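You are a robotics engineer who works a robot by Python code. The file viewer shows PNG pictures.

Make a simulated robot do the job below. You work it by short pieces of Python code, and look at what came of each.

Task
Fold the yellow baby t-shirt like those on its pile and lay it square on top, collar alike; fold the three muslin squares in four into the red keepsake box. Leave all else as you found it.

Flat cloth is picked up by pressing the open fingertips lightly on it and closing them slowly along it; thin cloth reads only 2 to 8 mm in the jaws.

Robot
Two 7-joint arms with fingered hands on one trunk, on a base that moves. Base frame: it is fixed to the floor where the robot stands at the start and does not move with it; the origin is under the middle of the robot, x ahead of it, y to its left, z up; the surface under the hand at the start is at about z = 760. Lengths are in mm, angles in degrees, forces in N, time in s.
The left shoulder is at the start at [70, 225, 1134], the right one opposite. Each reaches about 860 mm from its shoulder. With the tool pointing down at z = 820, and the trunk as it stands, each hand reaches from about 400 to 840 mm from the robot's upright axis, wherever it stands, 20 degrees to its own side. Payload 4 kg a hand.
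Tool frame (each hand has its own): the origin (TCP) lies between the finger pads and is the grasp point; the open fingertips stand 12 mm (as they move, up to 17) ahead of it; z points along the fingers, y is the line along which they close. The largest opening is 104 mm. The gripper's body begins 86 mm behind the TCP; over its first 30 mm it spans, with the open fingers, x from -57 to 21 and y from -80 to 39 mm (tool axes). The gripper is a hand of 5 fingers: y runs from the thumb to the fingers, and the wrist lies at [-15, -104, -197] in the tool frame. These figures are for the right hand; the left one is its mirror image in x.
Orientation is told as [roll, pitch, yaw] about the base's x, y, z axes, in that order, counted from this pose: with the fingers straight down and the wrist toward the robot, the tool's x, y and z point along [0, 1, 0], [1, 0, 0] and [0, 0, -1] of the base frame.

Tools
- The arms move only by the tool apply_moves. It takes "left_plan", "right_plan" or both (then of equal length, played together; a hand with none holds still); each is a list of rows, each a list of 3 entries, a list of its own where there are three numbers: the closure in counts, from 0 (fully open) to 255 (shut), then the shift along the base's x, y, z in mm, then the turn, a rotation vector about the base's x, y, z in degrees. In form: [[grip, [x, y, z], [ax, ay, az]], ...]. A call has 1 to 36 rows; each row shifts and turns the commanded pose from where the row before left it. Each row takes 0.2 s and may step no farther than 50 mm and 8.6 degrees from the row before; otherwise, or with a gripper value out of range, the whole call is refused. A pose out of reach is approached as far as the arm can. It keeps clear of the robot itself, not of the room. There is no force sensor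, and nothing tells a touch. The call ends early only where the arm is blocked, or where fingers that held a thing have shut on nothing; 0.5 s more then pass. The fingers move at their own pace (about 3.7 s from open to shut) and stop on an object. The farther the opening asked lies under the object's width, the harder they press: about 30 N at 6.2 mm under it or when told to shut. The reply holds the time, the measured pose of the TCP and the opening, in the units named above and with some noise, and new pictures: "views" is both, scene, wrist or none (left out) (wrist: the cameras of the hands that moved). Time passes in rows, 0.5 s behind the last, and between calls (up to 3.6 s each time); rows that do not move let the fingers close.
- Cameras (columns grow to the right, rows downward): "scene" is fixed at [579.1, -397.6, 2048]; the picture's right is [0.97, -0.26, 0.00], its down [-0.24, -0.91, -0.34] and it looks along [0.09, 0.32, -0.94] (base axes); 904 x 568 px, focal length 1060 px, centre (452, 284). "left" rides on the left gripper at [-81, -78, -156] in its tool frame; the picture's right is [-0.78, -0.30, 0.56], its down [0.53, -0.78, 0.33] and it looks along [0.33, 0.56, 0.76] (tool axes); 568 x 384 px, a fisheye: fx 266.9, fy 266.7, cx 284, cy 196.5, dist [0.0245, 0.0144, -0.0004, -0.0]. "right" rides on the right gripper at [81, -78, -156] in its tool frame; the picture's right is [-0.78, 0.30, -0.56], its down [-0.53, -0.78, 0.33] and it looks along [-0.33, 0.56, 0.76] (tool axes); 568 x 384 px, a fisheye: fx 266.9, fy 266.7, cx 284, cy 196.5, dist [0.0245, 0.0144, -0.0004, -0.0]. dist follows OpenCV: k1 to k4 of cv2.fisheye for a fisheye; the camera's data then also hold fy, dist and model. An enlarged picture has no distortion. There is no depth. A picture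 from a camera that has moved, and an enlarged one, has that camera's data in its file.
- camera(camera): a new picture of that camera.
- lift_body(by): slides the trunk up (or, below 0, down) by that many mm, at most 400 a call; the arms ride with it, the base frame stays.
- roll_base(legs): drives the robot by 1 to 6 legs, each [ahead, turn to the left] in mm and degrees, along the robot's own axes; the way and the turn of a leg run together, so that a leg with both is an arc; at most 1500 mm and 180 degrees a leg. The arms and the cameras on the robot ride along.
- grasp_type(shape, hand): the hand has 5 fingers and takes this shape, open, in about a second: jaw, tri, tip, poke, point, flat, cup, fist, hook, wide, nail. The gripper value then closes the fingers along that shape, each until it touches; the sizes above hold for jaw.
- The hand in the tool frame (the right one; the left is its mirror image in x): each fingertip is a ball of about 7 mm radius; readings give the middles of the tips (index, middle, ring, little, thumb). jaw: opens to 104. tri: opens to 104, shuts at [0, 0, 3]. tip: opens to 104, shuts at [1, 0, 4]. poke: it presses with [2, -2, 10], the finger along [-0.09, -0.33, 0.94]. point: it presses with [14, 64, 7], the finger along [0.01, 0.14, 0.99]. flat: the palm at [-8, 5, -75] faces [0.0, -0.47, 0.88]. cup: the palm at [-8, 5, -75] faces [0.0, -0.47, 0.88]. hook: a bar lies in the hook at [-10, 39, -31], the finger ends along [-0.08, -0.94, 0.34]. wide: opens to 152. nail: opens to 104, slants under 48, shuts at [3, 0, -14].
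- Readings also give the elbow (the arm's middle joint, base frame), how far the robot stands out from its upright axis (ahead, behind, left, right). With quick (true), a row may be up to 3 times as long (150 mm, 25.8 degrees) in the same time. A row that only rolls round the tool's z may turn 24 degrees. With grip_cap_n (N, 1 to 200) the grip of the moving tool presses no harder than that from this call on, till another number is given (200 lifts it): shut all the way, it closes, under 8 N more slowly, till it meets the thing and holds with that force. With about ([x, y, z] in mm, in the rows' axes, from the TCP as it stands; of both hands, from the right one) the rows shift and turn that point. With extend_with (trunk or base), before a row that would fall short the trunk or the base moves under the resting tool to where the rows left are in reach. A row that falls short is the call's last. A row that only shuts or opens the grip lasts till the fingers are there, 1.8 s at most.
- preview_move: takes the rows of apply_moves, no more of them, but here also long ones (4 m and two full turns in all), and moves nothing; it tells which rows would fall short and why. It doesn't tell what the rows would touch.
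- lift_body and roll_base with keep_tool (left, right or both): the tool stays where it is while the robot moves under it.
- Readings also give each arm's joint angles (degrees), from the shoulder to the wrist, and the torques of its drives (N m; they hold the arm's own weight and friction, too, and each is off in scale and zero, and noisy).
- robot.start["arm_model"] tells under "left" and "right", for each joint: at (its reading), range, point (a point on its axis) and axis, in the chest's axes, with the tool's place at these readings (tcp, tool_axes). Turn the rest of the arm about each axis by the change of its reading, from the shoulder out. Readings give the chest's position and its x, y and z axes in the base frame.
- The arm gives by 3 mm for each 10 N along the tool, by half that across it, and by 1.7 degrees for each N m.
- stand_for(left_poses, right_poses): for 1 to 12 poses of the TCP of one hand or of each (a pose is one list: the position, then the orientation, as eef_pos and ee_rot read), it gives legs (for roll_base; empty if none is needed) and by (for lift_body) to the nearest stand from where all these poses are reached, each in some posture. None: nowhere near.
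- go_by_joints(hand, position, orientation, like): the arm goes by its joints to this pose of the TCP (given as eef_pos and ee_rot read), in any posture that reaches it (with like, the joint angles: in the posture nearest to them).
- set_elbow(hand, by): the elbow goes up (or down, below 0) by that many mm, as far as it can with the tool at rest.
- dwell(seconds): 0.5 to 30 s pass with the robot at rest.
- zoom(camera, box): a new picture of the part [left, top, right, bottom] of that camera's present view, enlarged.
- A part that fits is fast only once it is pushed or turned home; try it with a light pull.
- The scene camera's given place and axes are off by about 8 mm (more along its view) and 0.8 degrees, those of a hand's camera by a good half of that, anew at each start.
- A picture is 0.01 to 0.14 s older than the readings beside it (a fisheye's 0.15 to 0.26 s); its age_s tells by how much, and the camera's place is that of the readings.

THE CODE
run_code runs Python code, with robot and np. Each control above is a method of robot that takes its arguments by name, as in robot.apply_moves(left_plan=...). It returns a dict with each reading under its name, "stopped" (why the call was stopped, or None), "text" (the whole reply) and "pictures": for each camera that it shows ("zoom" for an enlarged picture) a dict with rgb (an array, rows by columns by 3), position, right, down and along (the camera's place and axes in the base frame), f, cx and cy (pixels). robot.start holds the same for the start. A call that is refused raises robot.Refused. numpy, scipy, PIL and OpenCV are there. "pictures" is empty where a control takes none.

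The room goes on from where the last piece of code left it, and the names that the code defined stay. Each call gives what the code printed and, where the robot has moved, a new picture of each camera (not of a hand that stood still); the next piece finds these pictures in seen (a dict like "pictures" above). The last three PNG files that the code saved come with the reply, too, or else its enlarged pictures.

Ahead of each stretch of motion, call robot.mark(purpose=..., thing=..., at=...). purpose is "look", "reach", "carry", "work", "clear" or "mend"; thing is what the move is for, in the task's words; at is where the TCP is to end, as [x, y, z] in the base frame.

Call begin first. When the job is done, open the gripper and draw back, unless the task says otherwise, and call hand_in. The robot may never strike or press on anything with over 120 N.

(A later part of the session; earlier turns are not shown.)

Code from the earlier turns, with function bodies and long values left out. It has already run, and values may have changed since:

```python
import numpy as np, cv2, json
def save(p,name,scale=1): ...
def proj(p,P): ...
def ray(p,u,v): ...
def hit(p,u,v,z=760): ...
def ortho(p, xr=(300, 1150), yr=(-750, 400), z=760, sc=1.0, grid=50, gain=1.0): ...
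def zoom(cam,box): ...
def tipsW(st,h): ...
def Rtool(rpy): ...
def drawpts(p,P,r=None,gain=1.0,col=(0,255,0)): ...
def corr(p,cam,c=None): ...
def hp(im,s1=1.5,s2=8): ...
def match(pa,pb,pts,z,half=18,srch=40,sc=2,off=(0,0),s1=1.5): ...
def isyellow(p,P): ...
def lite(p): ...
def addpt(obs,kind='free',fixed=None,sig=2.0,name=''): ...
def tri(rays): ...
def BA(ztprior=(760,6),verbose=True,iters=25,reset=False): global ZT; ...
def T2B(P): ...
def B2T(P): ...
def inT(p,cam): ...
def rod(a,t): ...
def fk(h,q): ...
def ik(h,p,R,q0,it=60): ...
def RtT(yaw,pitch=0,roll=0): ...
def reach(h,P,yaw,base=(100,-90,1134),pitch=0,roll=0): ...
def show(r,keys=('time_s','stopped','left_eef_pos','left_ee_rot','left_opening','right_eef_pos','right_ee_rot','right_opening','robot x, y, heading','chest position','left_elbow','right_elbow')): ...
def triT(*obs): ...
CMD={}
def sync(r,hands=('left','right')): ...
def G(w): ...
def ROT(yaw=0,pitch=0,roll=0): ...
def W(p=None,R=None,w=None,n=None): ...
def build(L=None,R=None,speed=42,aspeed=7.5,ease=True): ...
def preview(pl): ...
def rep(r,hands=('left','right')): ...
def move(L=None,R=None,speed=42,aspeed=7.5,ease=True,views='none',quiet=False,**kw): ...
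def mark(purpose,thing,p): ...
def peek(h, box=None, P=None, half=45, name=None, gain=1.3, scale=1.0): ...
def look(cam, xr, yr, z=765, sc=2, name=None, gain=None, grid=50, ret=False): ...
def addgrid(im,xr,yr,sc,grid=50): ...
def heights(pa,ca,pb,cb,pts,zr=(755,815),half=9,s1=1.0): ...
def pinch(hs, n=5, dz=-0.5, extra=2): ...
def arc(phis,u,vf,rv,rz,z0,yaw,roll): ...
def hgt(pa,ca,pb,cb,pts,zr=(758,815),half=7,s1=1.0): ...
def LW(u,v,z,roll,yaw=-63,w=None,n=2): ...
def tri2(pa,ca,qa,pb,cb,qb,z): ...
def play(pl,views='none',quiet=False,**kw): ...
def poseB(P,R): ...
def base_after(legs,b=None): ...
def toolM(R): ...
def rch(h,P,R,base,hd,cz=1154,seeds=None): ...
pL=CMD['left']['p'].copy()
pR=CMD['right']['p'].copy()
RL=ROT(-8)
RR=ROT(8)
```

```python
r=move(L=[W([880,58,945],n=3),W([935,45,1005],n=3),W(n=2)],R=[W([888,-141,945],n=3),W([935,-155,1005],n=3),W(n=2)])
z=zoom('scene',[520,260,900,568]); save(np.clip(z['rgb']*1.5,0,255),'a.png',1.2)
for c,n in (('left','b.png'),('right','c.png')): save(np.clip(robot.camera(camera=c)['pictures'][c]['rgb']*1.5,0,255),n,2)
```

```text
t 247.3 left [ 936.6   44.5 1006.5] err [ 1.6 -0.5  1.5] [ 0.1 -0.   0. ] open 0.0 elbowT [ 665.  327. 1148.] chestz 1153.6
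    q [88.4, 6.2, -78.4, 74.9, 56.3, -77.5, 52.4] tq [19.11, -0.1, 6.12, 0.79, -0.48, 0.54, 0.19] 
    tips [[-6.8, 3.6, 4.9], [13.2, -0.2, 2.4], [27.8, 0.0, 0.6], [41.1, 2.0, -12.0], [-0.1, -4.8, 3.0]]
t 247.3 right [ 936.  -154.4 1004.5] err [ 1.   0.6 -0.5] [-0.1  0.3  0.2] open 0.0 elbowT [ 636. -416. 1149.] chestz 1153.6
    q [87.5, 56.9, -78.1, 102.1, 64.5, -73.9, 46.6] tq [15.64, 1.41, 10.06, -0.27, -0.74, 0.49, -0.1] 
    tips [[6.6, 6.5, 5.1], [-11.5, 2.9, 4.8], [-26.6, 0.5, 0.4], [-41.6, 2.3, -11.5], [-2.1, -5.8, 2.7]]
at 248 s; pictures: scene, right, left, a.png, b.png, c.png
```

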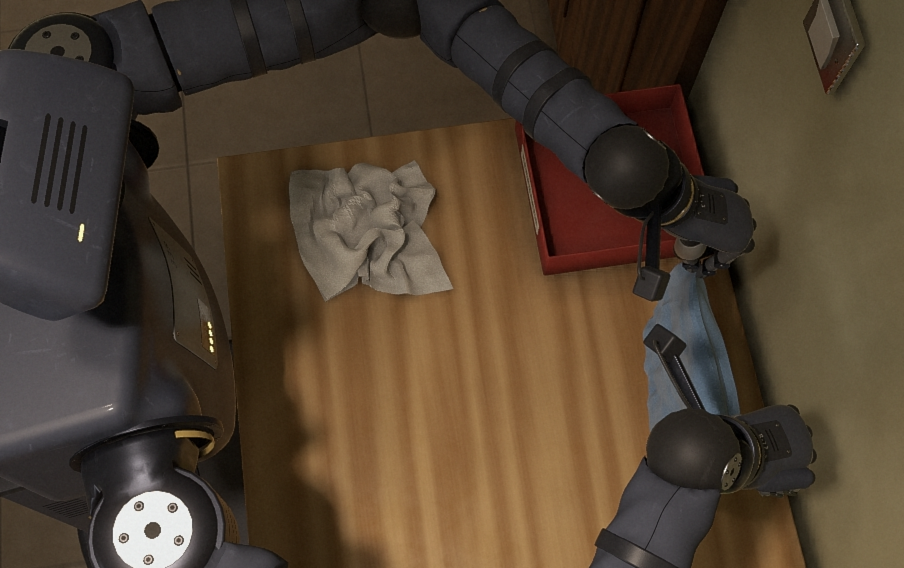

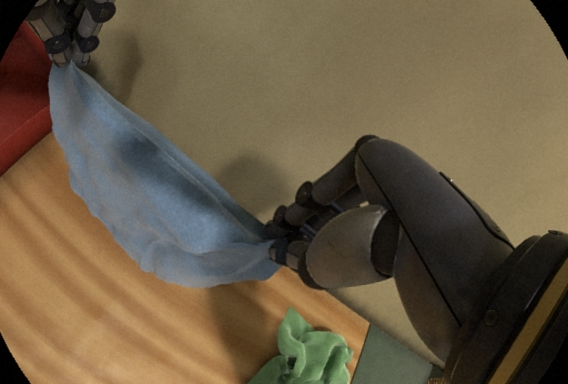

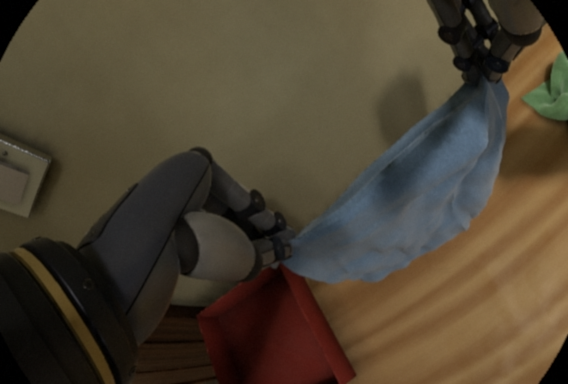

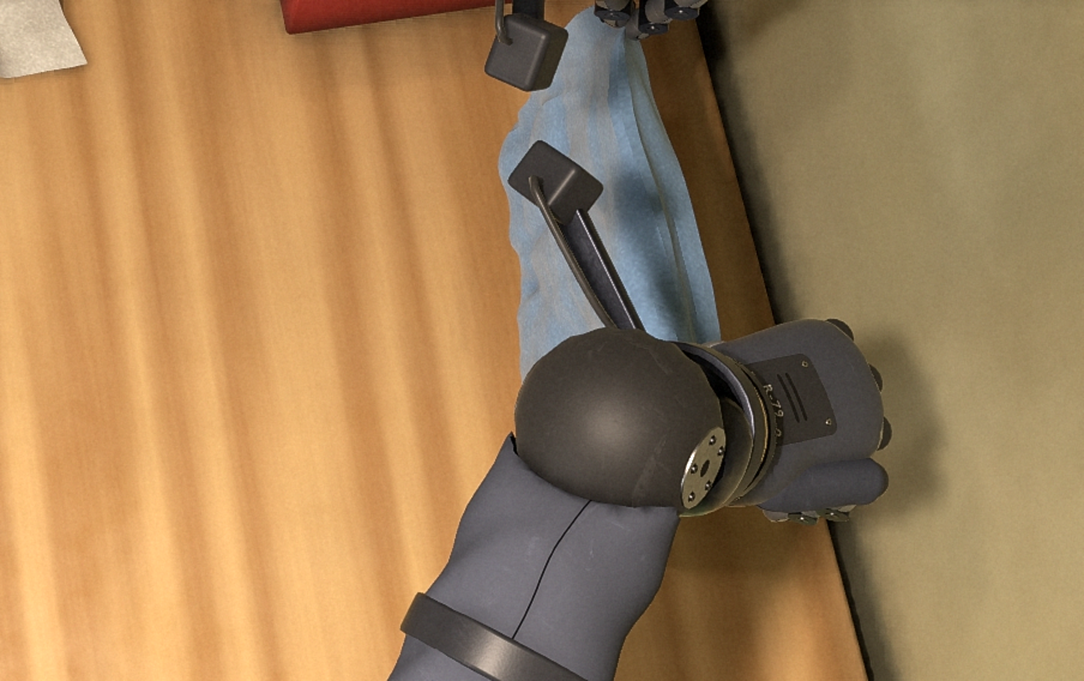

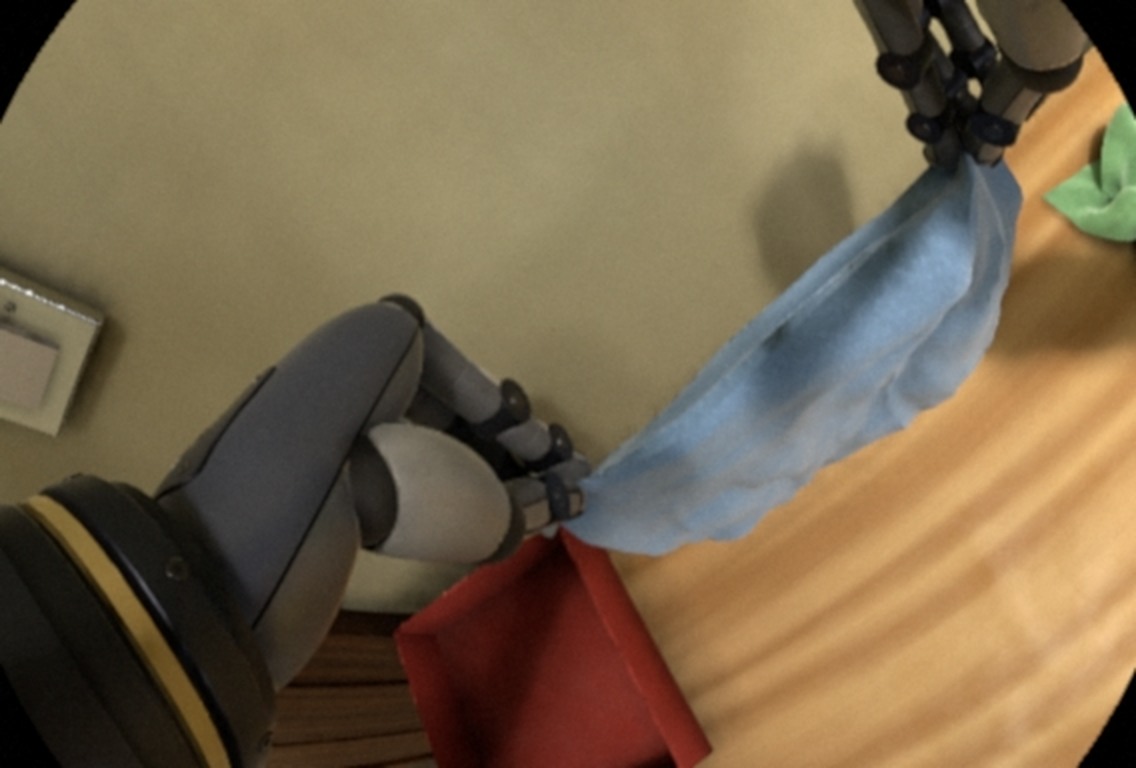

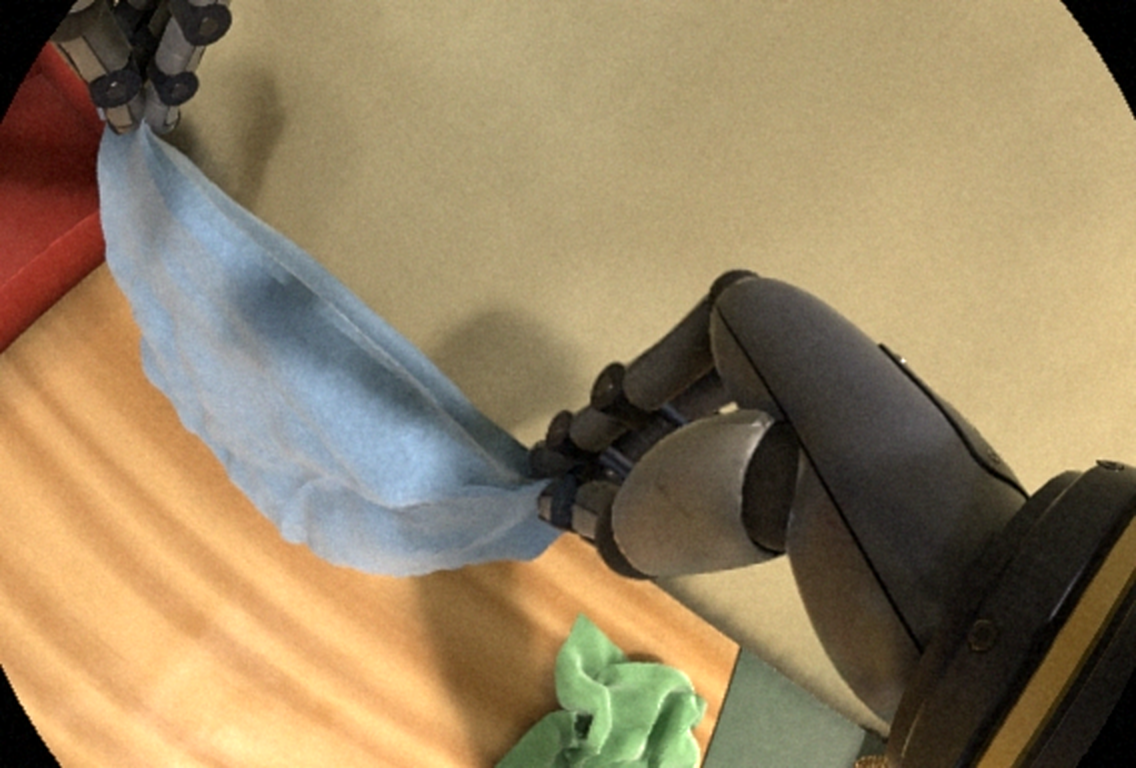

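```python
mark('work','blue muslin square: lay down its first half',[765,47,848])
def both(u,z,vc,sep,n=None,RL=None,RR=None,w=None,du=0):
    return W([u+du,vc+sep/2,z],RL,w,n),W([u-du,vc-sep/2,z],RR,w,n)
def move2(ws,**kw): return move(L=[a for a,b in ws],R=[b for a,b in ws],**kw)
r=move2([both(905,972,-55,204,n=2),both(835,908,-55,204,n=4),both(768,852,-55,204,n=4),(W(n=1),W(n=1))])
zs=look('scene',(700,1000),(-230,120),z=762,sc=2.6,name='a.png',grid=25)
zl=look('left',(700,1000),(-230,120),z=762,sc=2.6,name='b.png',grid=25,gain=1.7)
zr=look('right',(700,1000),(-230,120),z=762,sc=2.6,name='c.png',grid=25,gain=1.4)
```

```text
t 250.8 left [769.6  46.8 853. ] err [ 1.6 -0.2  1. ] [ 0.1 -0.1  0.1] open 0.0 elbowT [ 631.  385. 1052.] chestz 1154.6
    q [71.5, 17.0, -90.8, 111.9, 34.7, -83.9, 80.5] tq [14.34, -0.86, 5.84, 1.41, -0.58, -0.05, 0.06] 
    tips [[-6.8, 3.6, 4.9], [13.2, -0.2, 2.4], [27.8, 0.0, 0.6], [41.1, 2.0, -12.0], [-0.1, -4.8, 3.0]]
t 250.8 right [ 768.3 -156.5  850.8] err [ 0.3  0.5 -1.2] [-0.1  0.2  0.2] open 0.0 elbowT [ 558. -471. 1109.] chestz 1154.6
    q [67.4, 72.1, -89.5, 134.8, 34.1, -67.0, 75.0] tq [10.2, 3.25, 7.65, 0.45, -0.69, -0.09, -0.2] 
    tips [[6.6, 6.5, 5.1], [-11.5, 2.9, 4.8], [-26.6, 0.5, 0.4], [-41.6, 2.3, -11.5], [-2.1, -5.8, 2.7]]
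at 251 s; pictures: scene, right, left, a.png, b.png, c.png
```

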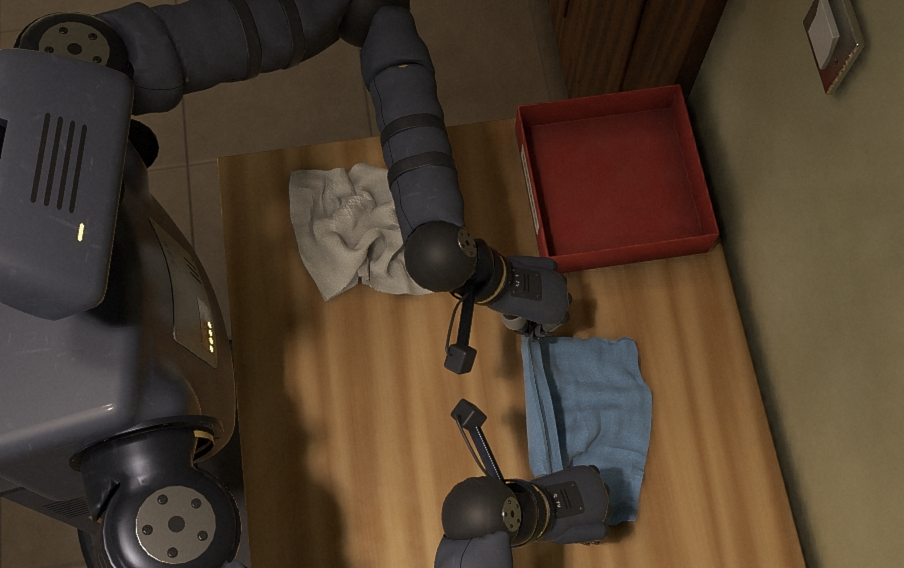

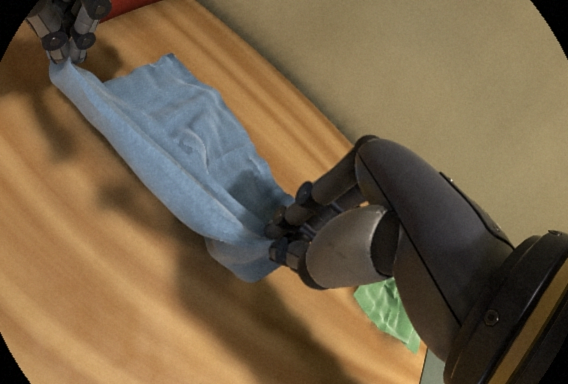

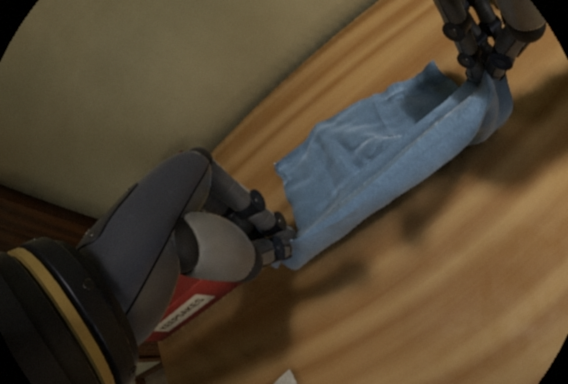

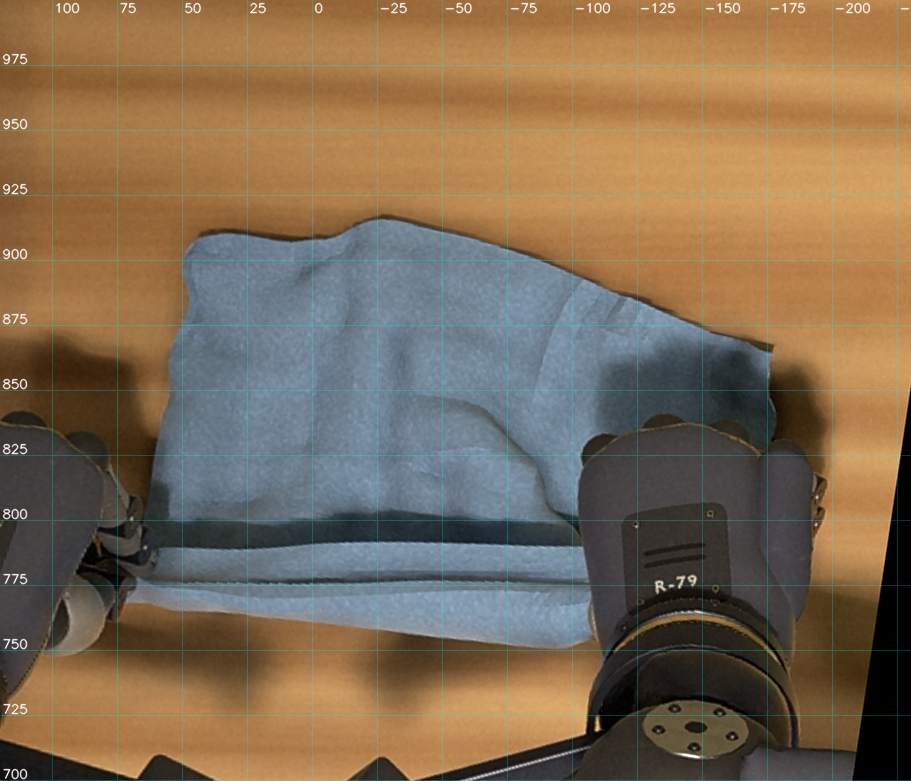

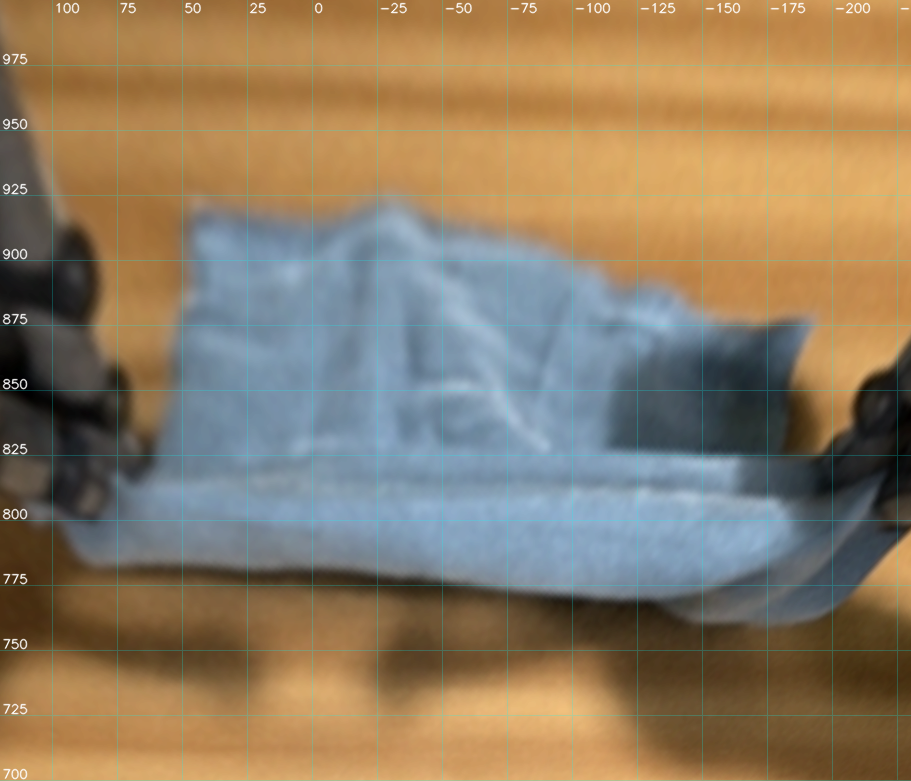

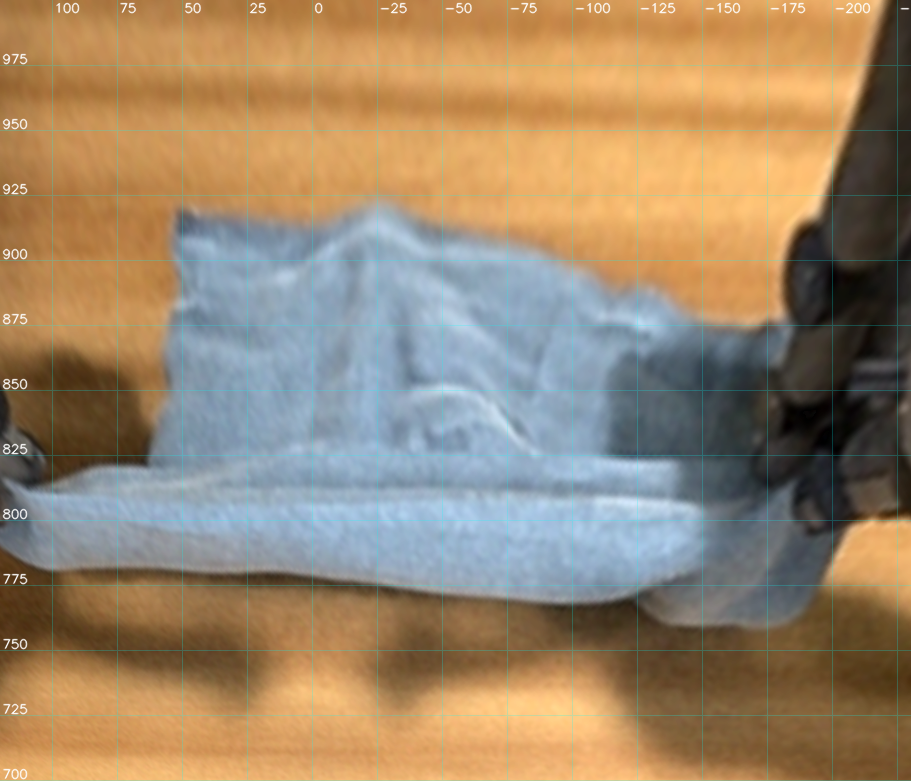

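```python
z3=peek('left',P=[800,-150,780],half=55,name='a.png',gain=2.0,scale=1.4)
z4=peek('right',P=[790,-150,780],half=80,name='b.png',gain=1.6,scale=1.4)
z5=peek('scene',P=[830,-120,770],half=80,name='c.png',gain=1.6,scale=1.2)
```

```text
at 251 s; pictures: a.png, b.png, c.png
```

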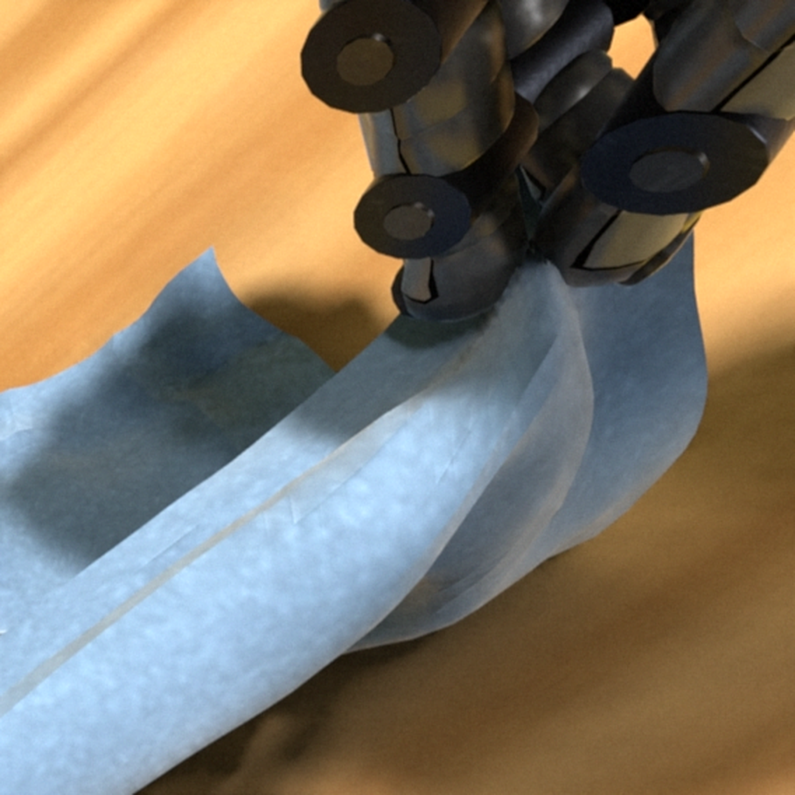

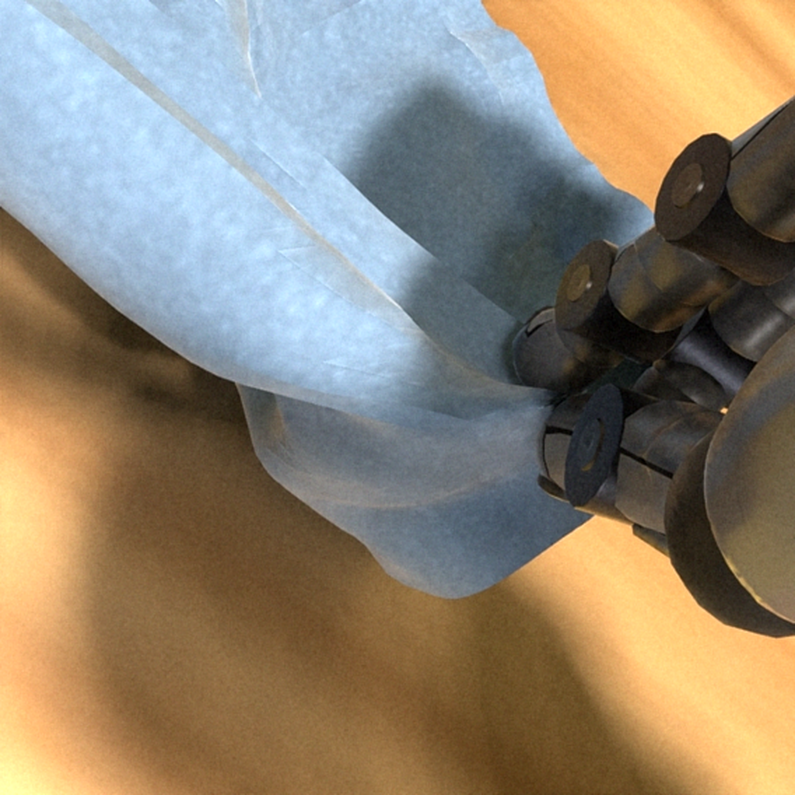

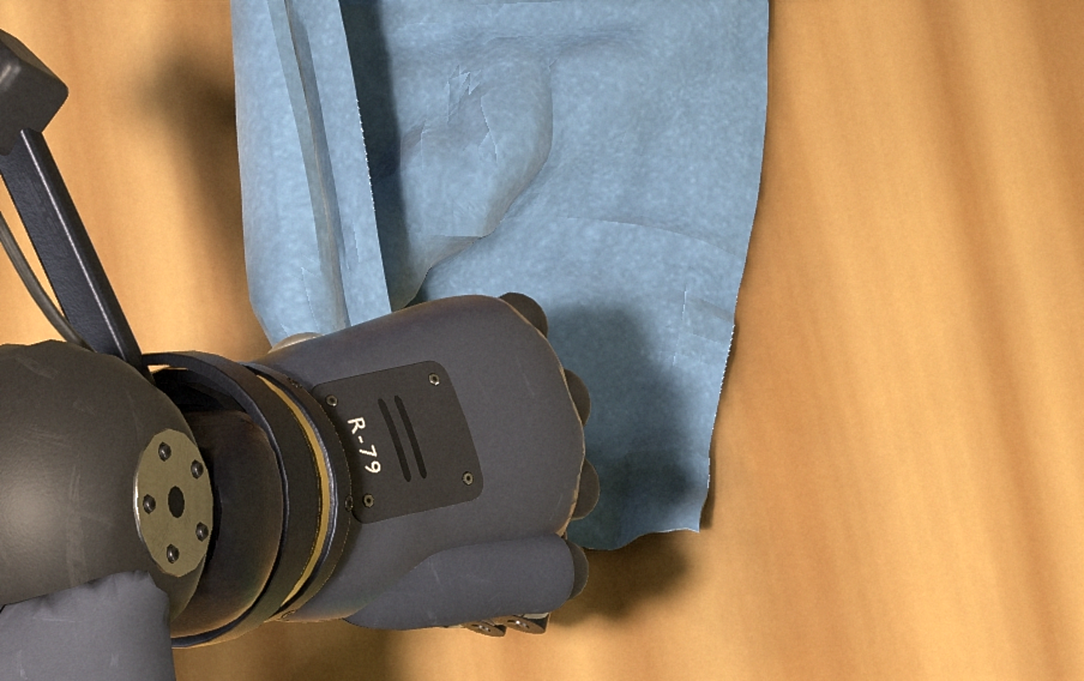

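```python
mark('work','blue muslin square: fold it in half',[872,41,778])
RL=ROT(-19); RR=ROT(-3)
n_=np.array([0.98,-0.2]); FL_=np.array([792.,57.]); FR_=np.array([747.,-142.])
def sp(F,s,z): return [*(F+n_*s),z]
r=move(L=[W([774,51,836],ROT(-14),n=2),W(sp(FL_,15,833),RL,n=2),W(sp(FL_,50,815),n=3),W(sp(FL_,80,784),n=3),W(n=1)],
       R=[W([748,-151,838],ROT(3),n=2),W(sp(FR_,15,833),RR,n=2),W(sp(FR_,50,815),n=3),W(sp(FR_,80,784),n=3),W(n=1)])
zs=look('scene',(700,1000),(-230,120),z=763,sc=2.6,name='a.png',grid=25)
zl=look('left',(700,1000),(-230,120),z=763,sc=2.6,name='b.png',grid=25,gain=1.7)
zr=look('right',(700,1000),(-230,120),z=763,sc=2.6,name='c.png',grid=25,gain=1.4)
```

```text
t 253.3 left [872.1  40.2 785.8] err [ 1.7 -0.8  1.8] [0.3 0.1 0.2] open 0.0 elbowT [ 636.  357. 1041.] chestz 1154.6
    q [69.9, 12.2, -93.6, 84.0, 39.6, -57.8, 58.7] tq [16.56, -0.02, 5.88, 1.64, -0.51, 0.11, 0.09] 
    tips [[-6.8, 3.6, 4.9], [13.2, -0.2, 2.4], [27.8, 0.0, 0.6], [41.1, 2.0, -12.0], [0.4, -4.4, 3.1]]
t 253.3 right [ 825.8 -157.7  783.4] err [ 0.4  0.3 -0.6] [-0.2  0.2  0.4] open 0.0 elbowT [ 598. -437. 1073.] chestz 1154.6
    q [62.4, 61.5, -91.5, 118.6, 27.2, -66.7, 84.7] tq [11.94, 4.8, 8.31, 0.2, -0.77, -0.2, -0.2] 
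    tips [[6.6, 6.5, 5.1], [-11.5, 2.9, 4.8], [-26.6, 0.5, 0.4], [-41.6, 2.3, -11.5], [-1.5, -6.0, 2.4]]
at 253 s; pictures: scene, right, left, a.png, b.png, c.png
```

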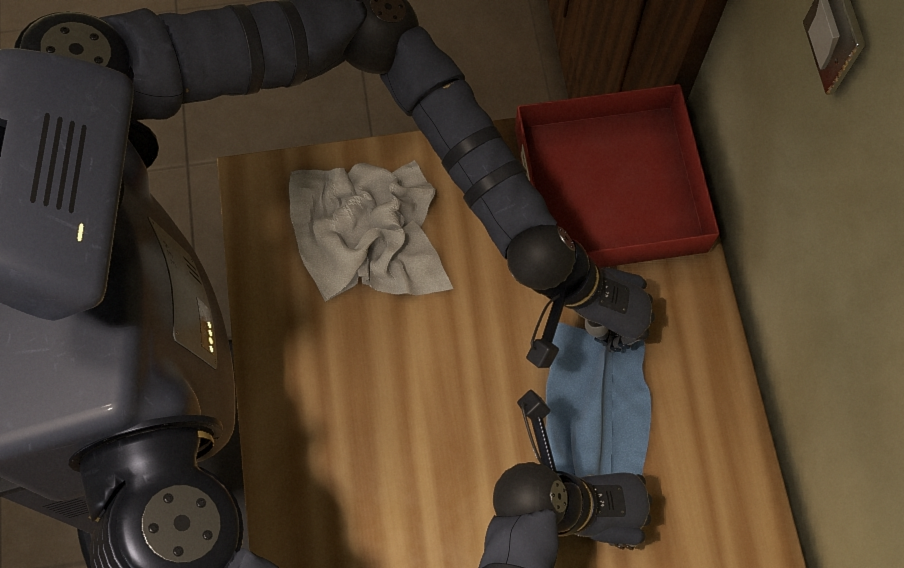

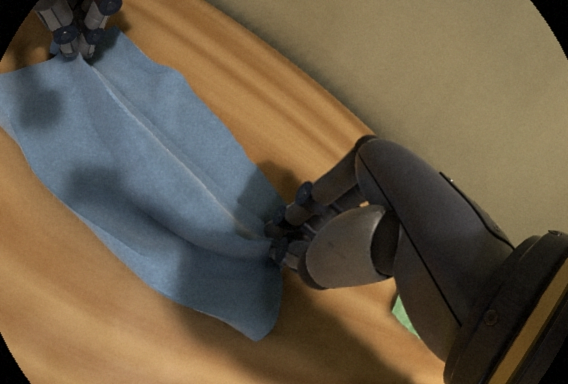

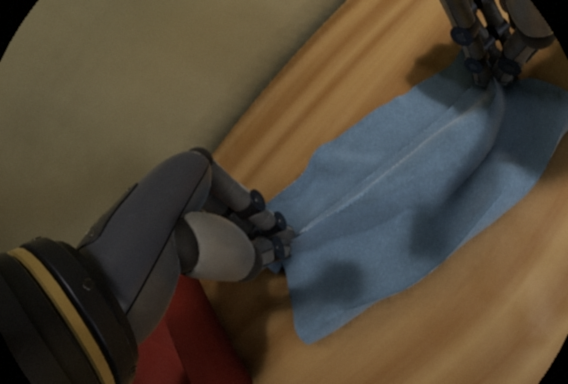

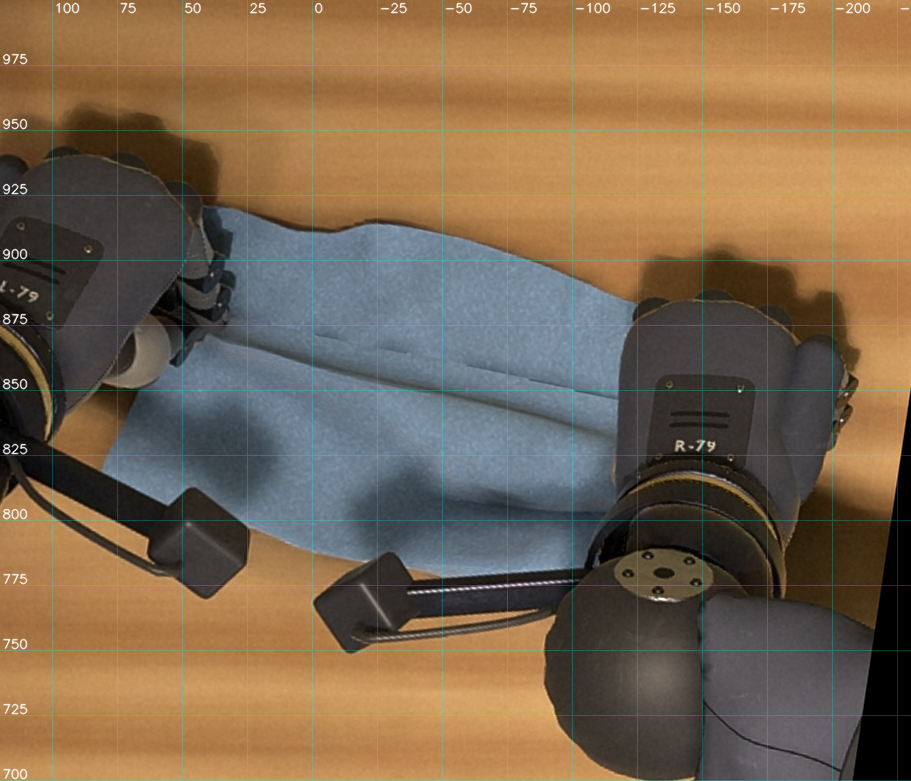

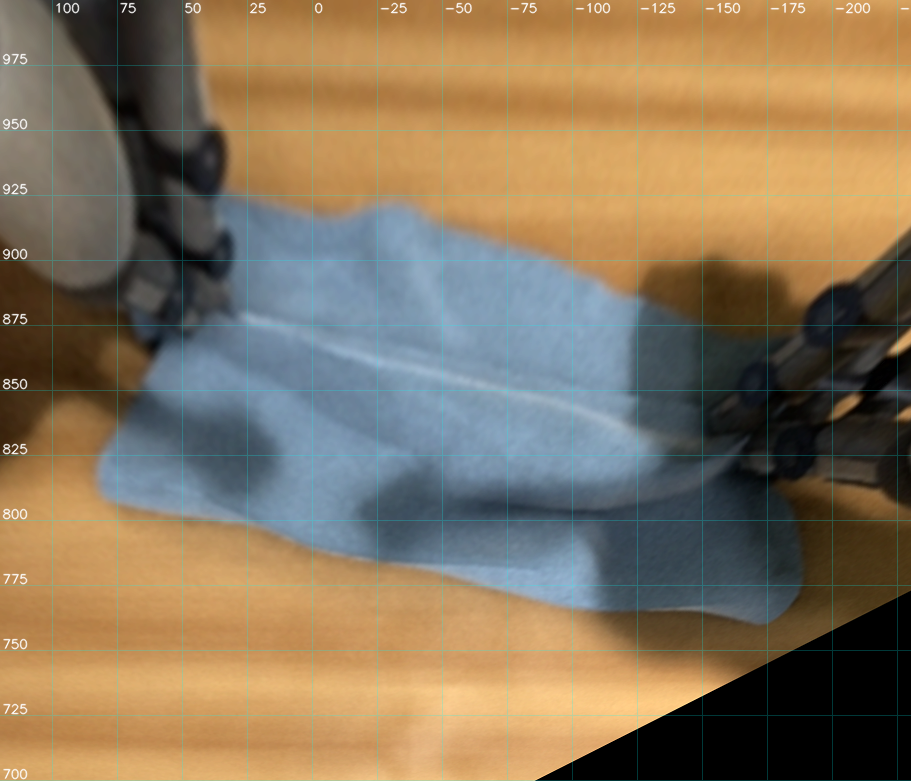

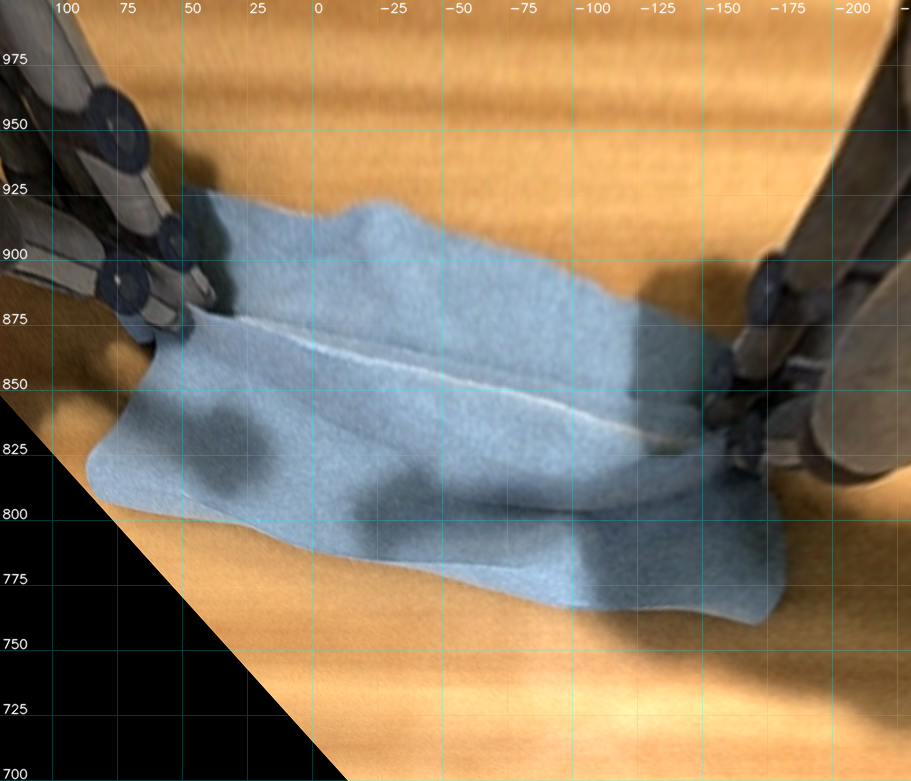

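```python
r=move(L=[W(sp(FL_,86,776),n=2)],R=[W(sp(FR_,92,778),n=2)],quiet=True)
r=move(L=[W(w=14,n=1)],R=[W(w=14,n=1)])
mark('work','blue muslin square: brush the folded edge flat',[915,33,776])
r=move(L=[W(sp(FL_,92,774.5),n=1),W(sp(FL_,128,774.5),n=4),W(sp(FL_,134,800),n=2),W([880,50,850],-30,w=40,n=3),W(n=1)],
       R=[W(sp(FR_,97,776.3),n=1),W(sp(FR_,130,776.3),n=4),W(sp(FR_,136,800),n=2),W([840,-170,850],15,w=40,n=3),W(n=1)])
zs=look('scene',(700,1000),(-230,120),z=763,sc=2.6,name='a.png',grid=25)
zl=look('left',(700,1000),(-230,120),z=763,sc=2.6,name='b.png',grid=25,gain=1.7)
zr=look('right',(700,1000),(-230,120),z=763,sc=2.6,name='c.png',grid=25,gain=1.4)
```

```text
t 255.5 left [877.6  39.8 777.2] err [ 1.3 -0.   1.2] [0.3 0.1 0.3] open 13.7 elbowT [ 636.  353. 1037.] chestz 1154.6
    q [69.2, 11.4, -93.7, 81.8, 39.4, -56.5, 58.0] tq [17.23, -2.11, 6.14, 2.05, -0.35, 0.45, 0.12] 
    tips [[-6.0, 13.8, 4.0], [11.2, 14.0, 3.4], [27.7, 14.6, 0.3], [41.8, 17.4, -12.0], [-0.3, -15.0, 3.8]]
t 255.5 right [ 837.8 -160.3  777.7] err [ 0.6  0.1 -0.3] [-0.3  0.2  0.4] open 14.6 elbowT [ 601. -433. 1071.] chestz 1154.6
    q [62.3, 60.7, -91.2, 115.7, 27.7, -64.9, 83.6] tq [12.22, 3.84, 8.46, 0.97, -0.71, 0.11, -0.2] 
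    tips [[6.2, 14.4, 4.7], [-11.4, 14.5, 3.8], [-27.4, 14.5, 0.0], [-41.8, 17.0, -13.0], [0.3, -14.6, 3.0]]
t 258.2 left [881.4  50.  851.5] err [1.4 0.  1.5] [0.3 0.1 0.1] open 38.4 elbowT [ 640.  380. 1080.] chestz 1154.3
    q [76.6, 16.0, -90.4, 86.5, 53.9, -55.6, 41.3] tq [17.98, -1.28, 6.64, 0.95, -0.2, 0.56, 0.14] 
    tips [[-5.7, 27.2, 3.8], [11.1, 27.3, 4.4], [27.7, 26.9, -0.2], [41.6, 27.9, -11.8], [-0.3, -27.9, 2.9]]
t 258.2 right [ 840.7 -169.6  849.5] err [ 0.7  0.4 -0.5] [-0.1 -0.  -0.1] open 40.0 elbowT [ 573. -462. 1112.] chestz 1154.3
    q [71.5, 69.5, -89.3, 119.6, 44.7, -55.0, 57.5] tq [11.02, 2.53, 8.91, 0.02, -0.49, 0.32, -0.15] 
    tips [[5.5, 26.9, 3.9], [-10.9, 27.0, 3.8], [-27.9, 28.1, -0.7], [-41.7, 28.6, -11.5], [-0.5, -27.8, 2.6]]
at 258 s; pictures: scene, right, left, a.png, b.png, c.png
```

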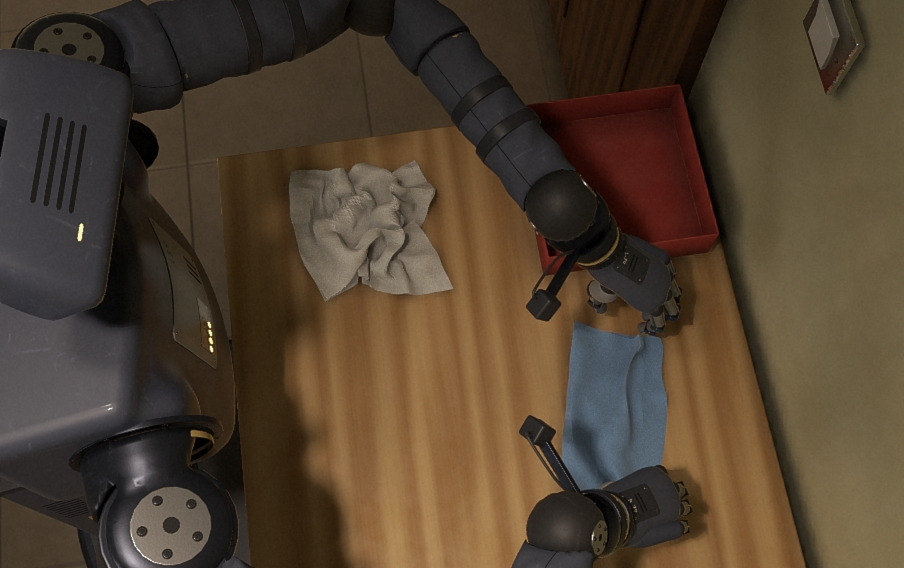

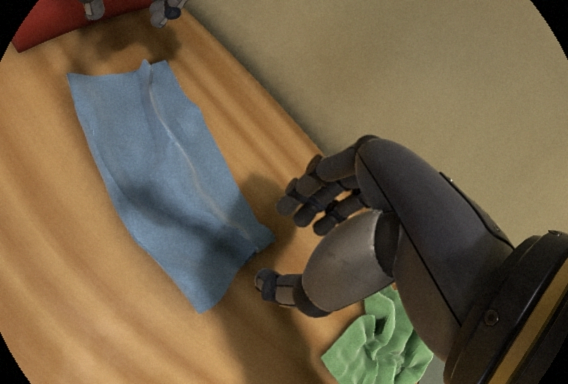

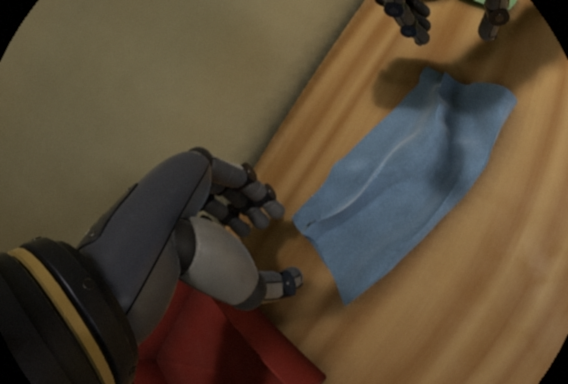

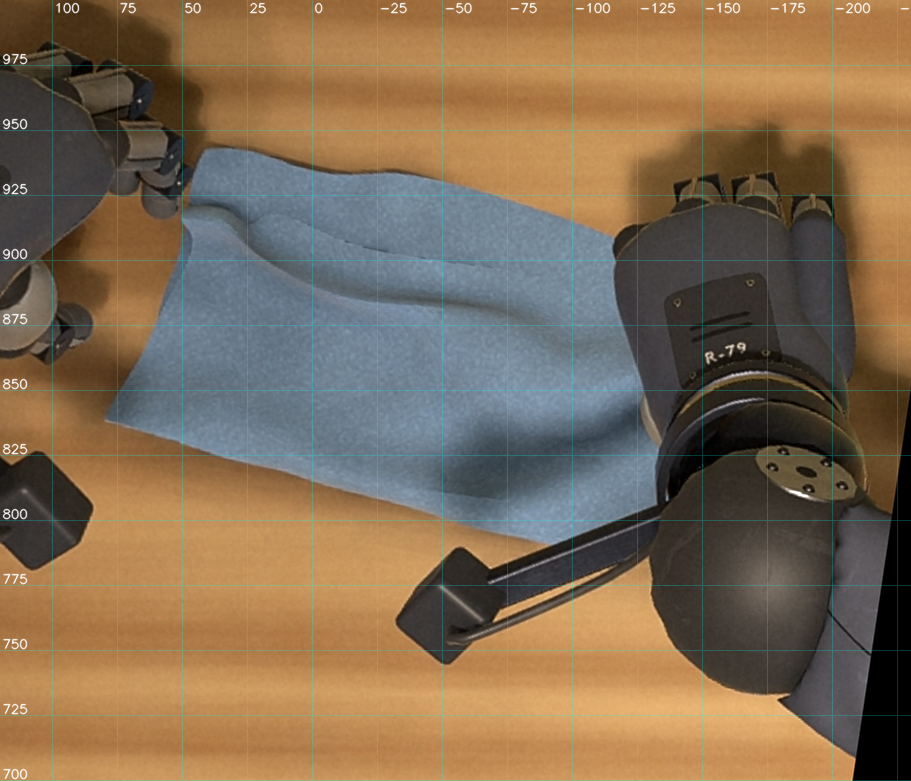

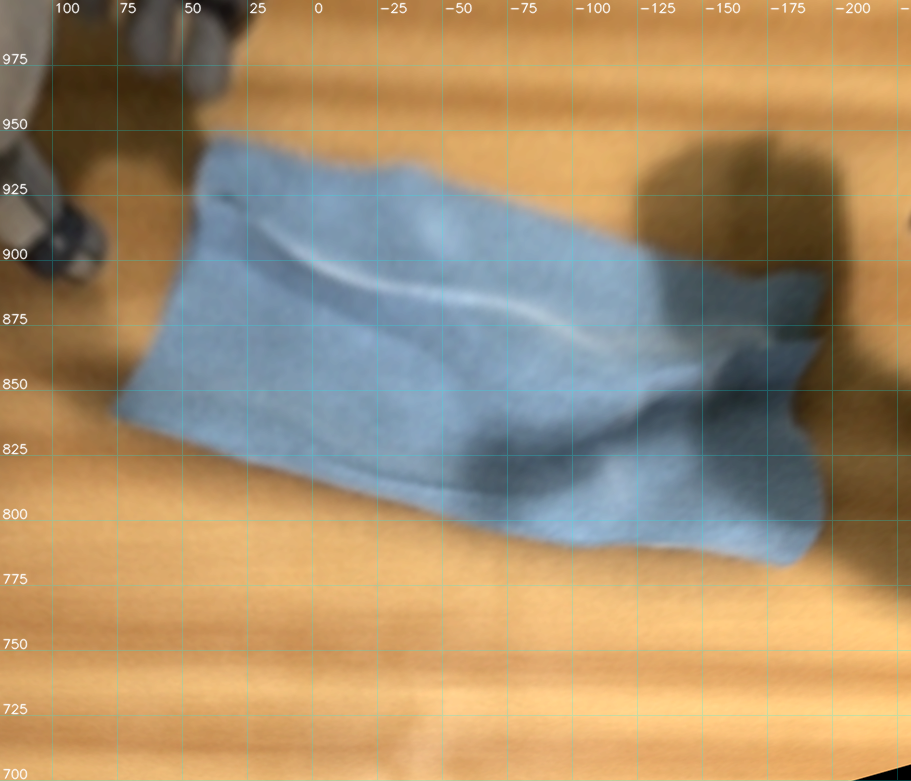

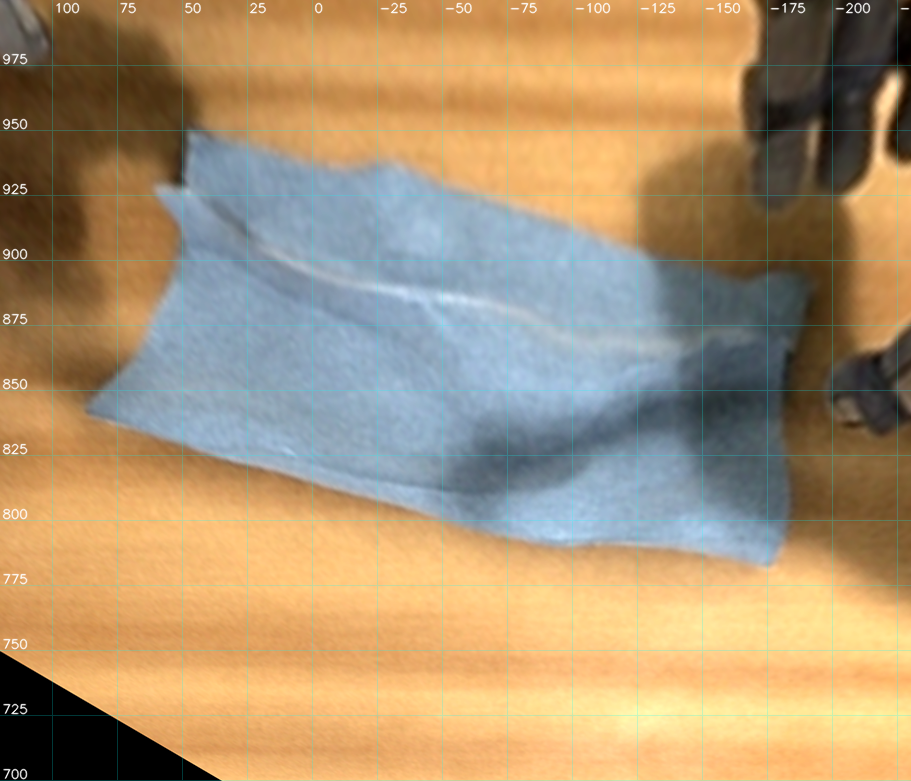

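```python
z3=peek('right',P=[865,-160,768],half=40,name='a.png',gain=2.0,scale=1.3)
z4=peek('left',P=[910,35,768],half=40,name='b.png',gain=2.2,scale=1.3)
z5=peek('scene',P=[900,20,768],half=45,name='c.png',gain=1.7,scale=1.2)
```

```text
at 258 s; pictures: a.png, b.png, c.png
```

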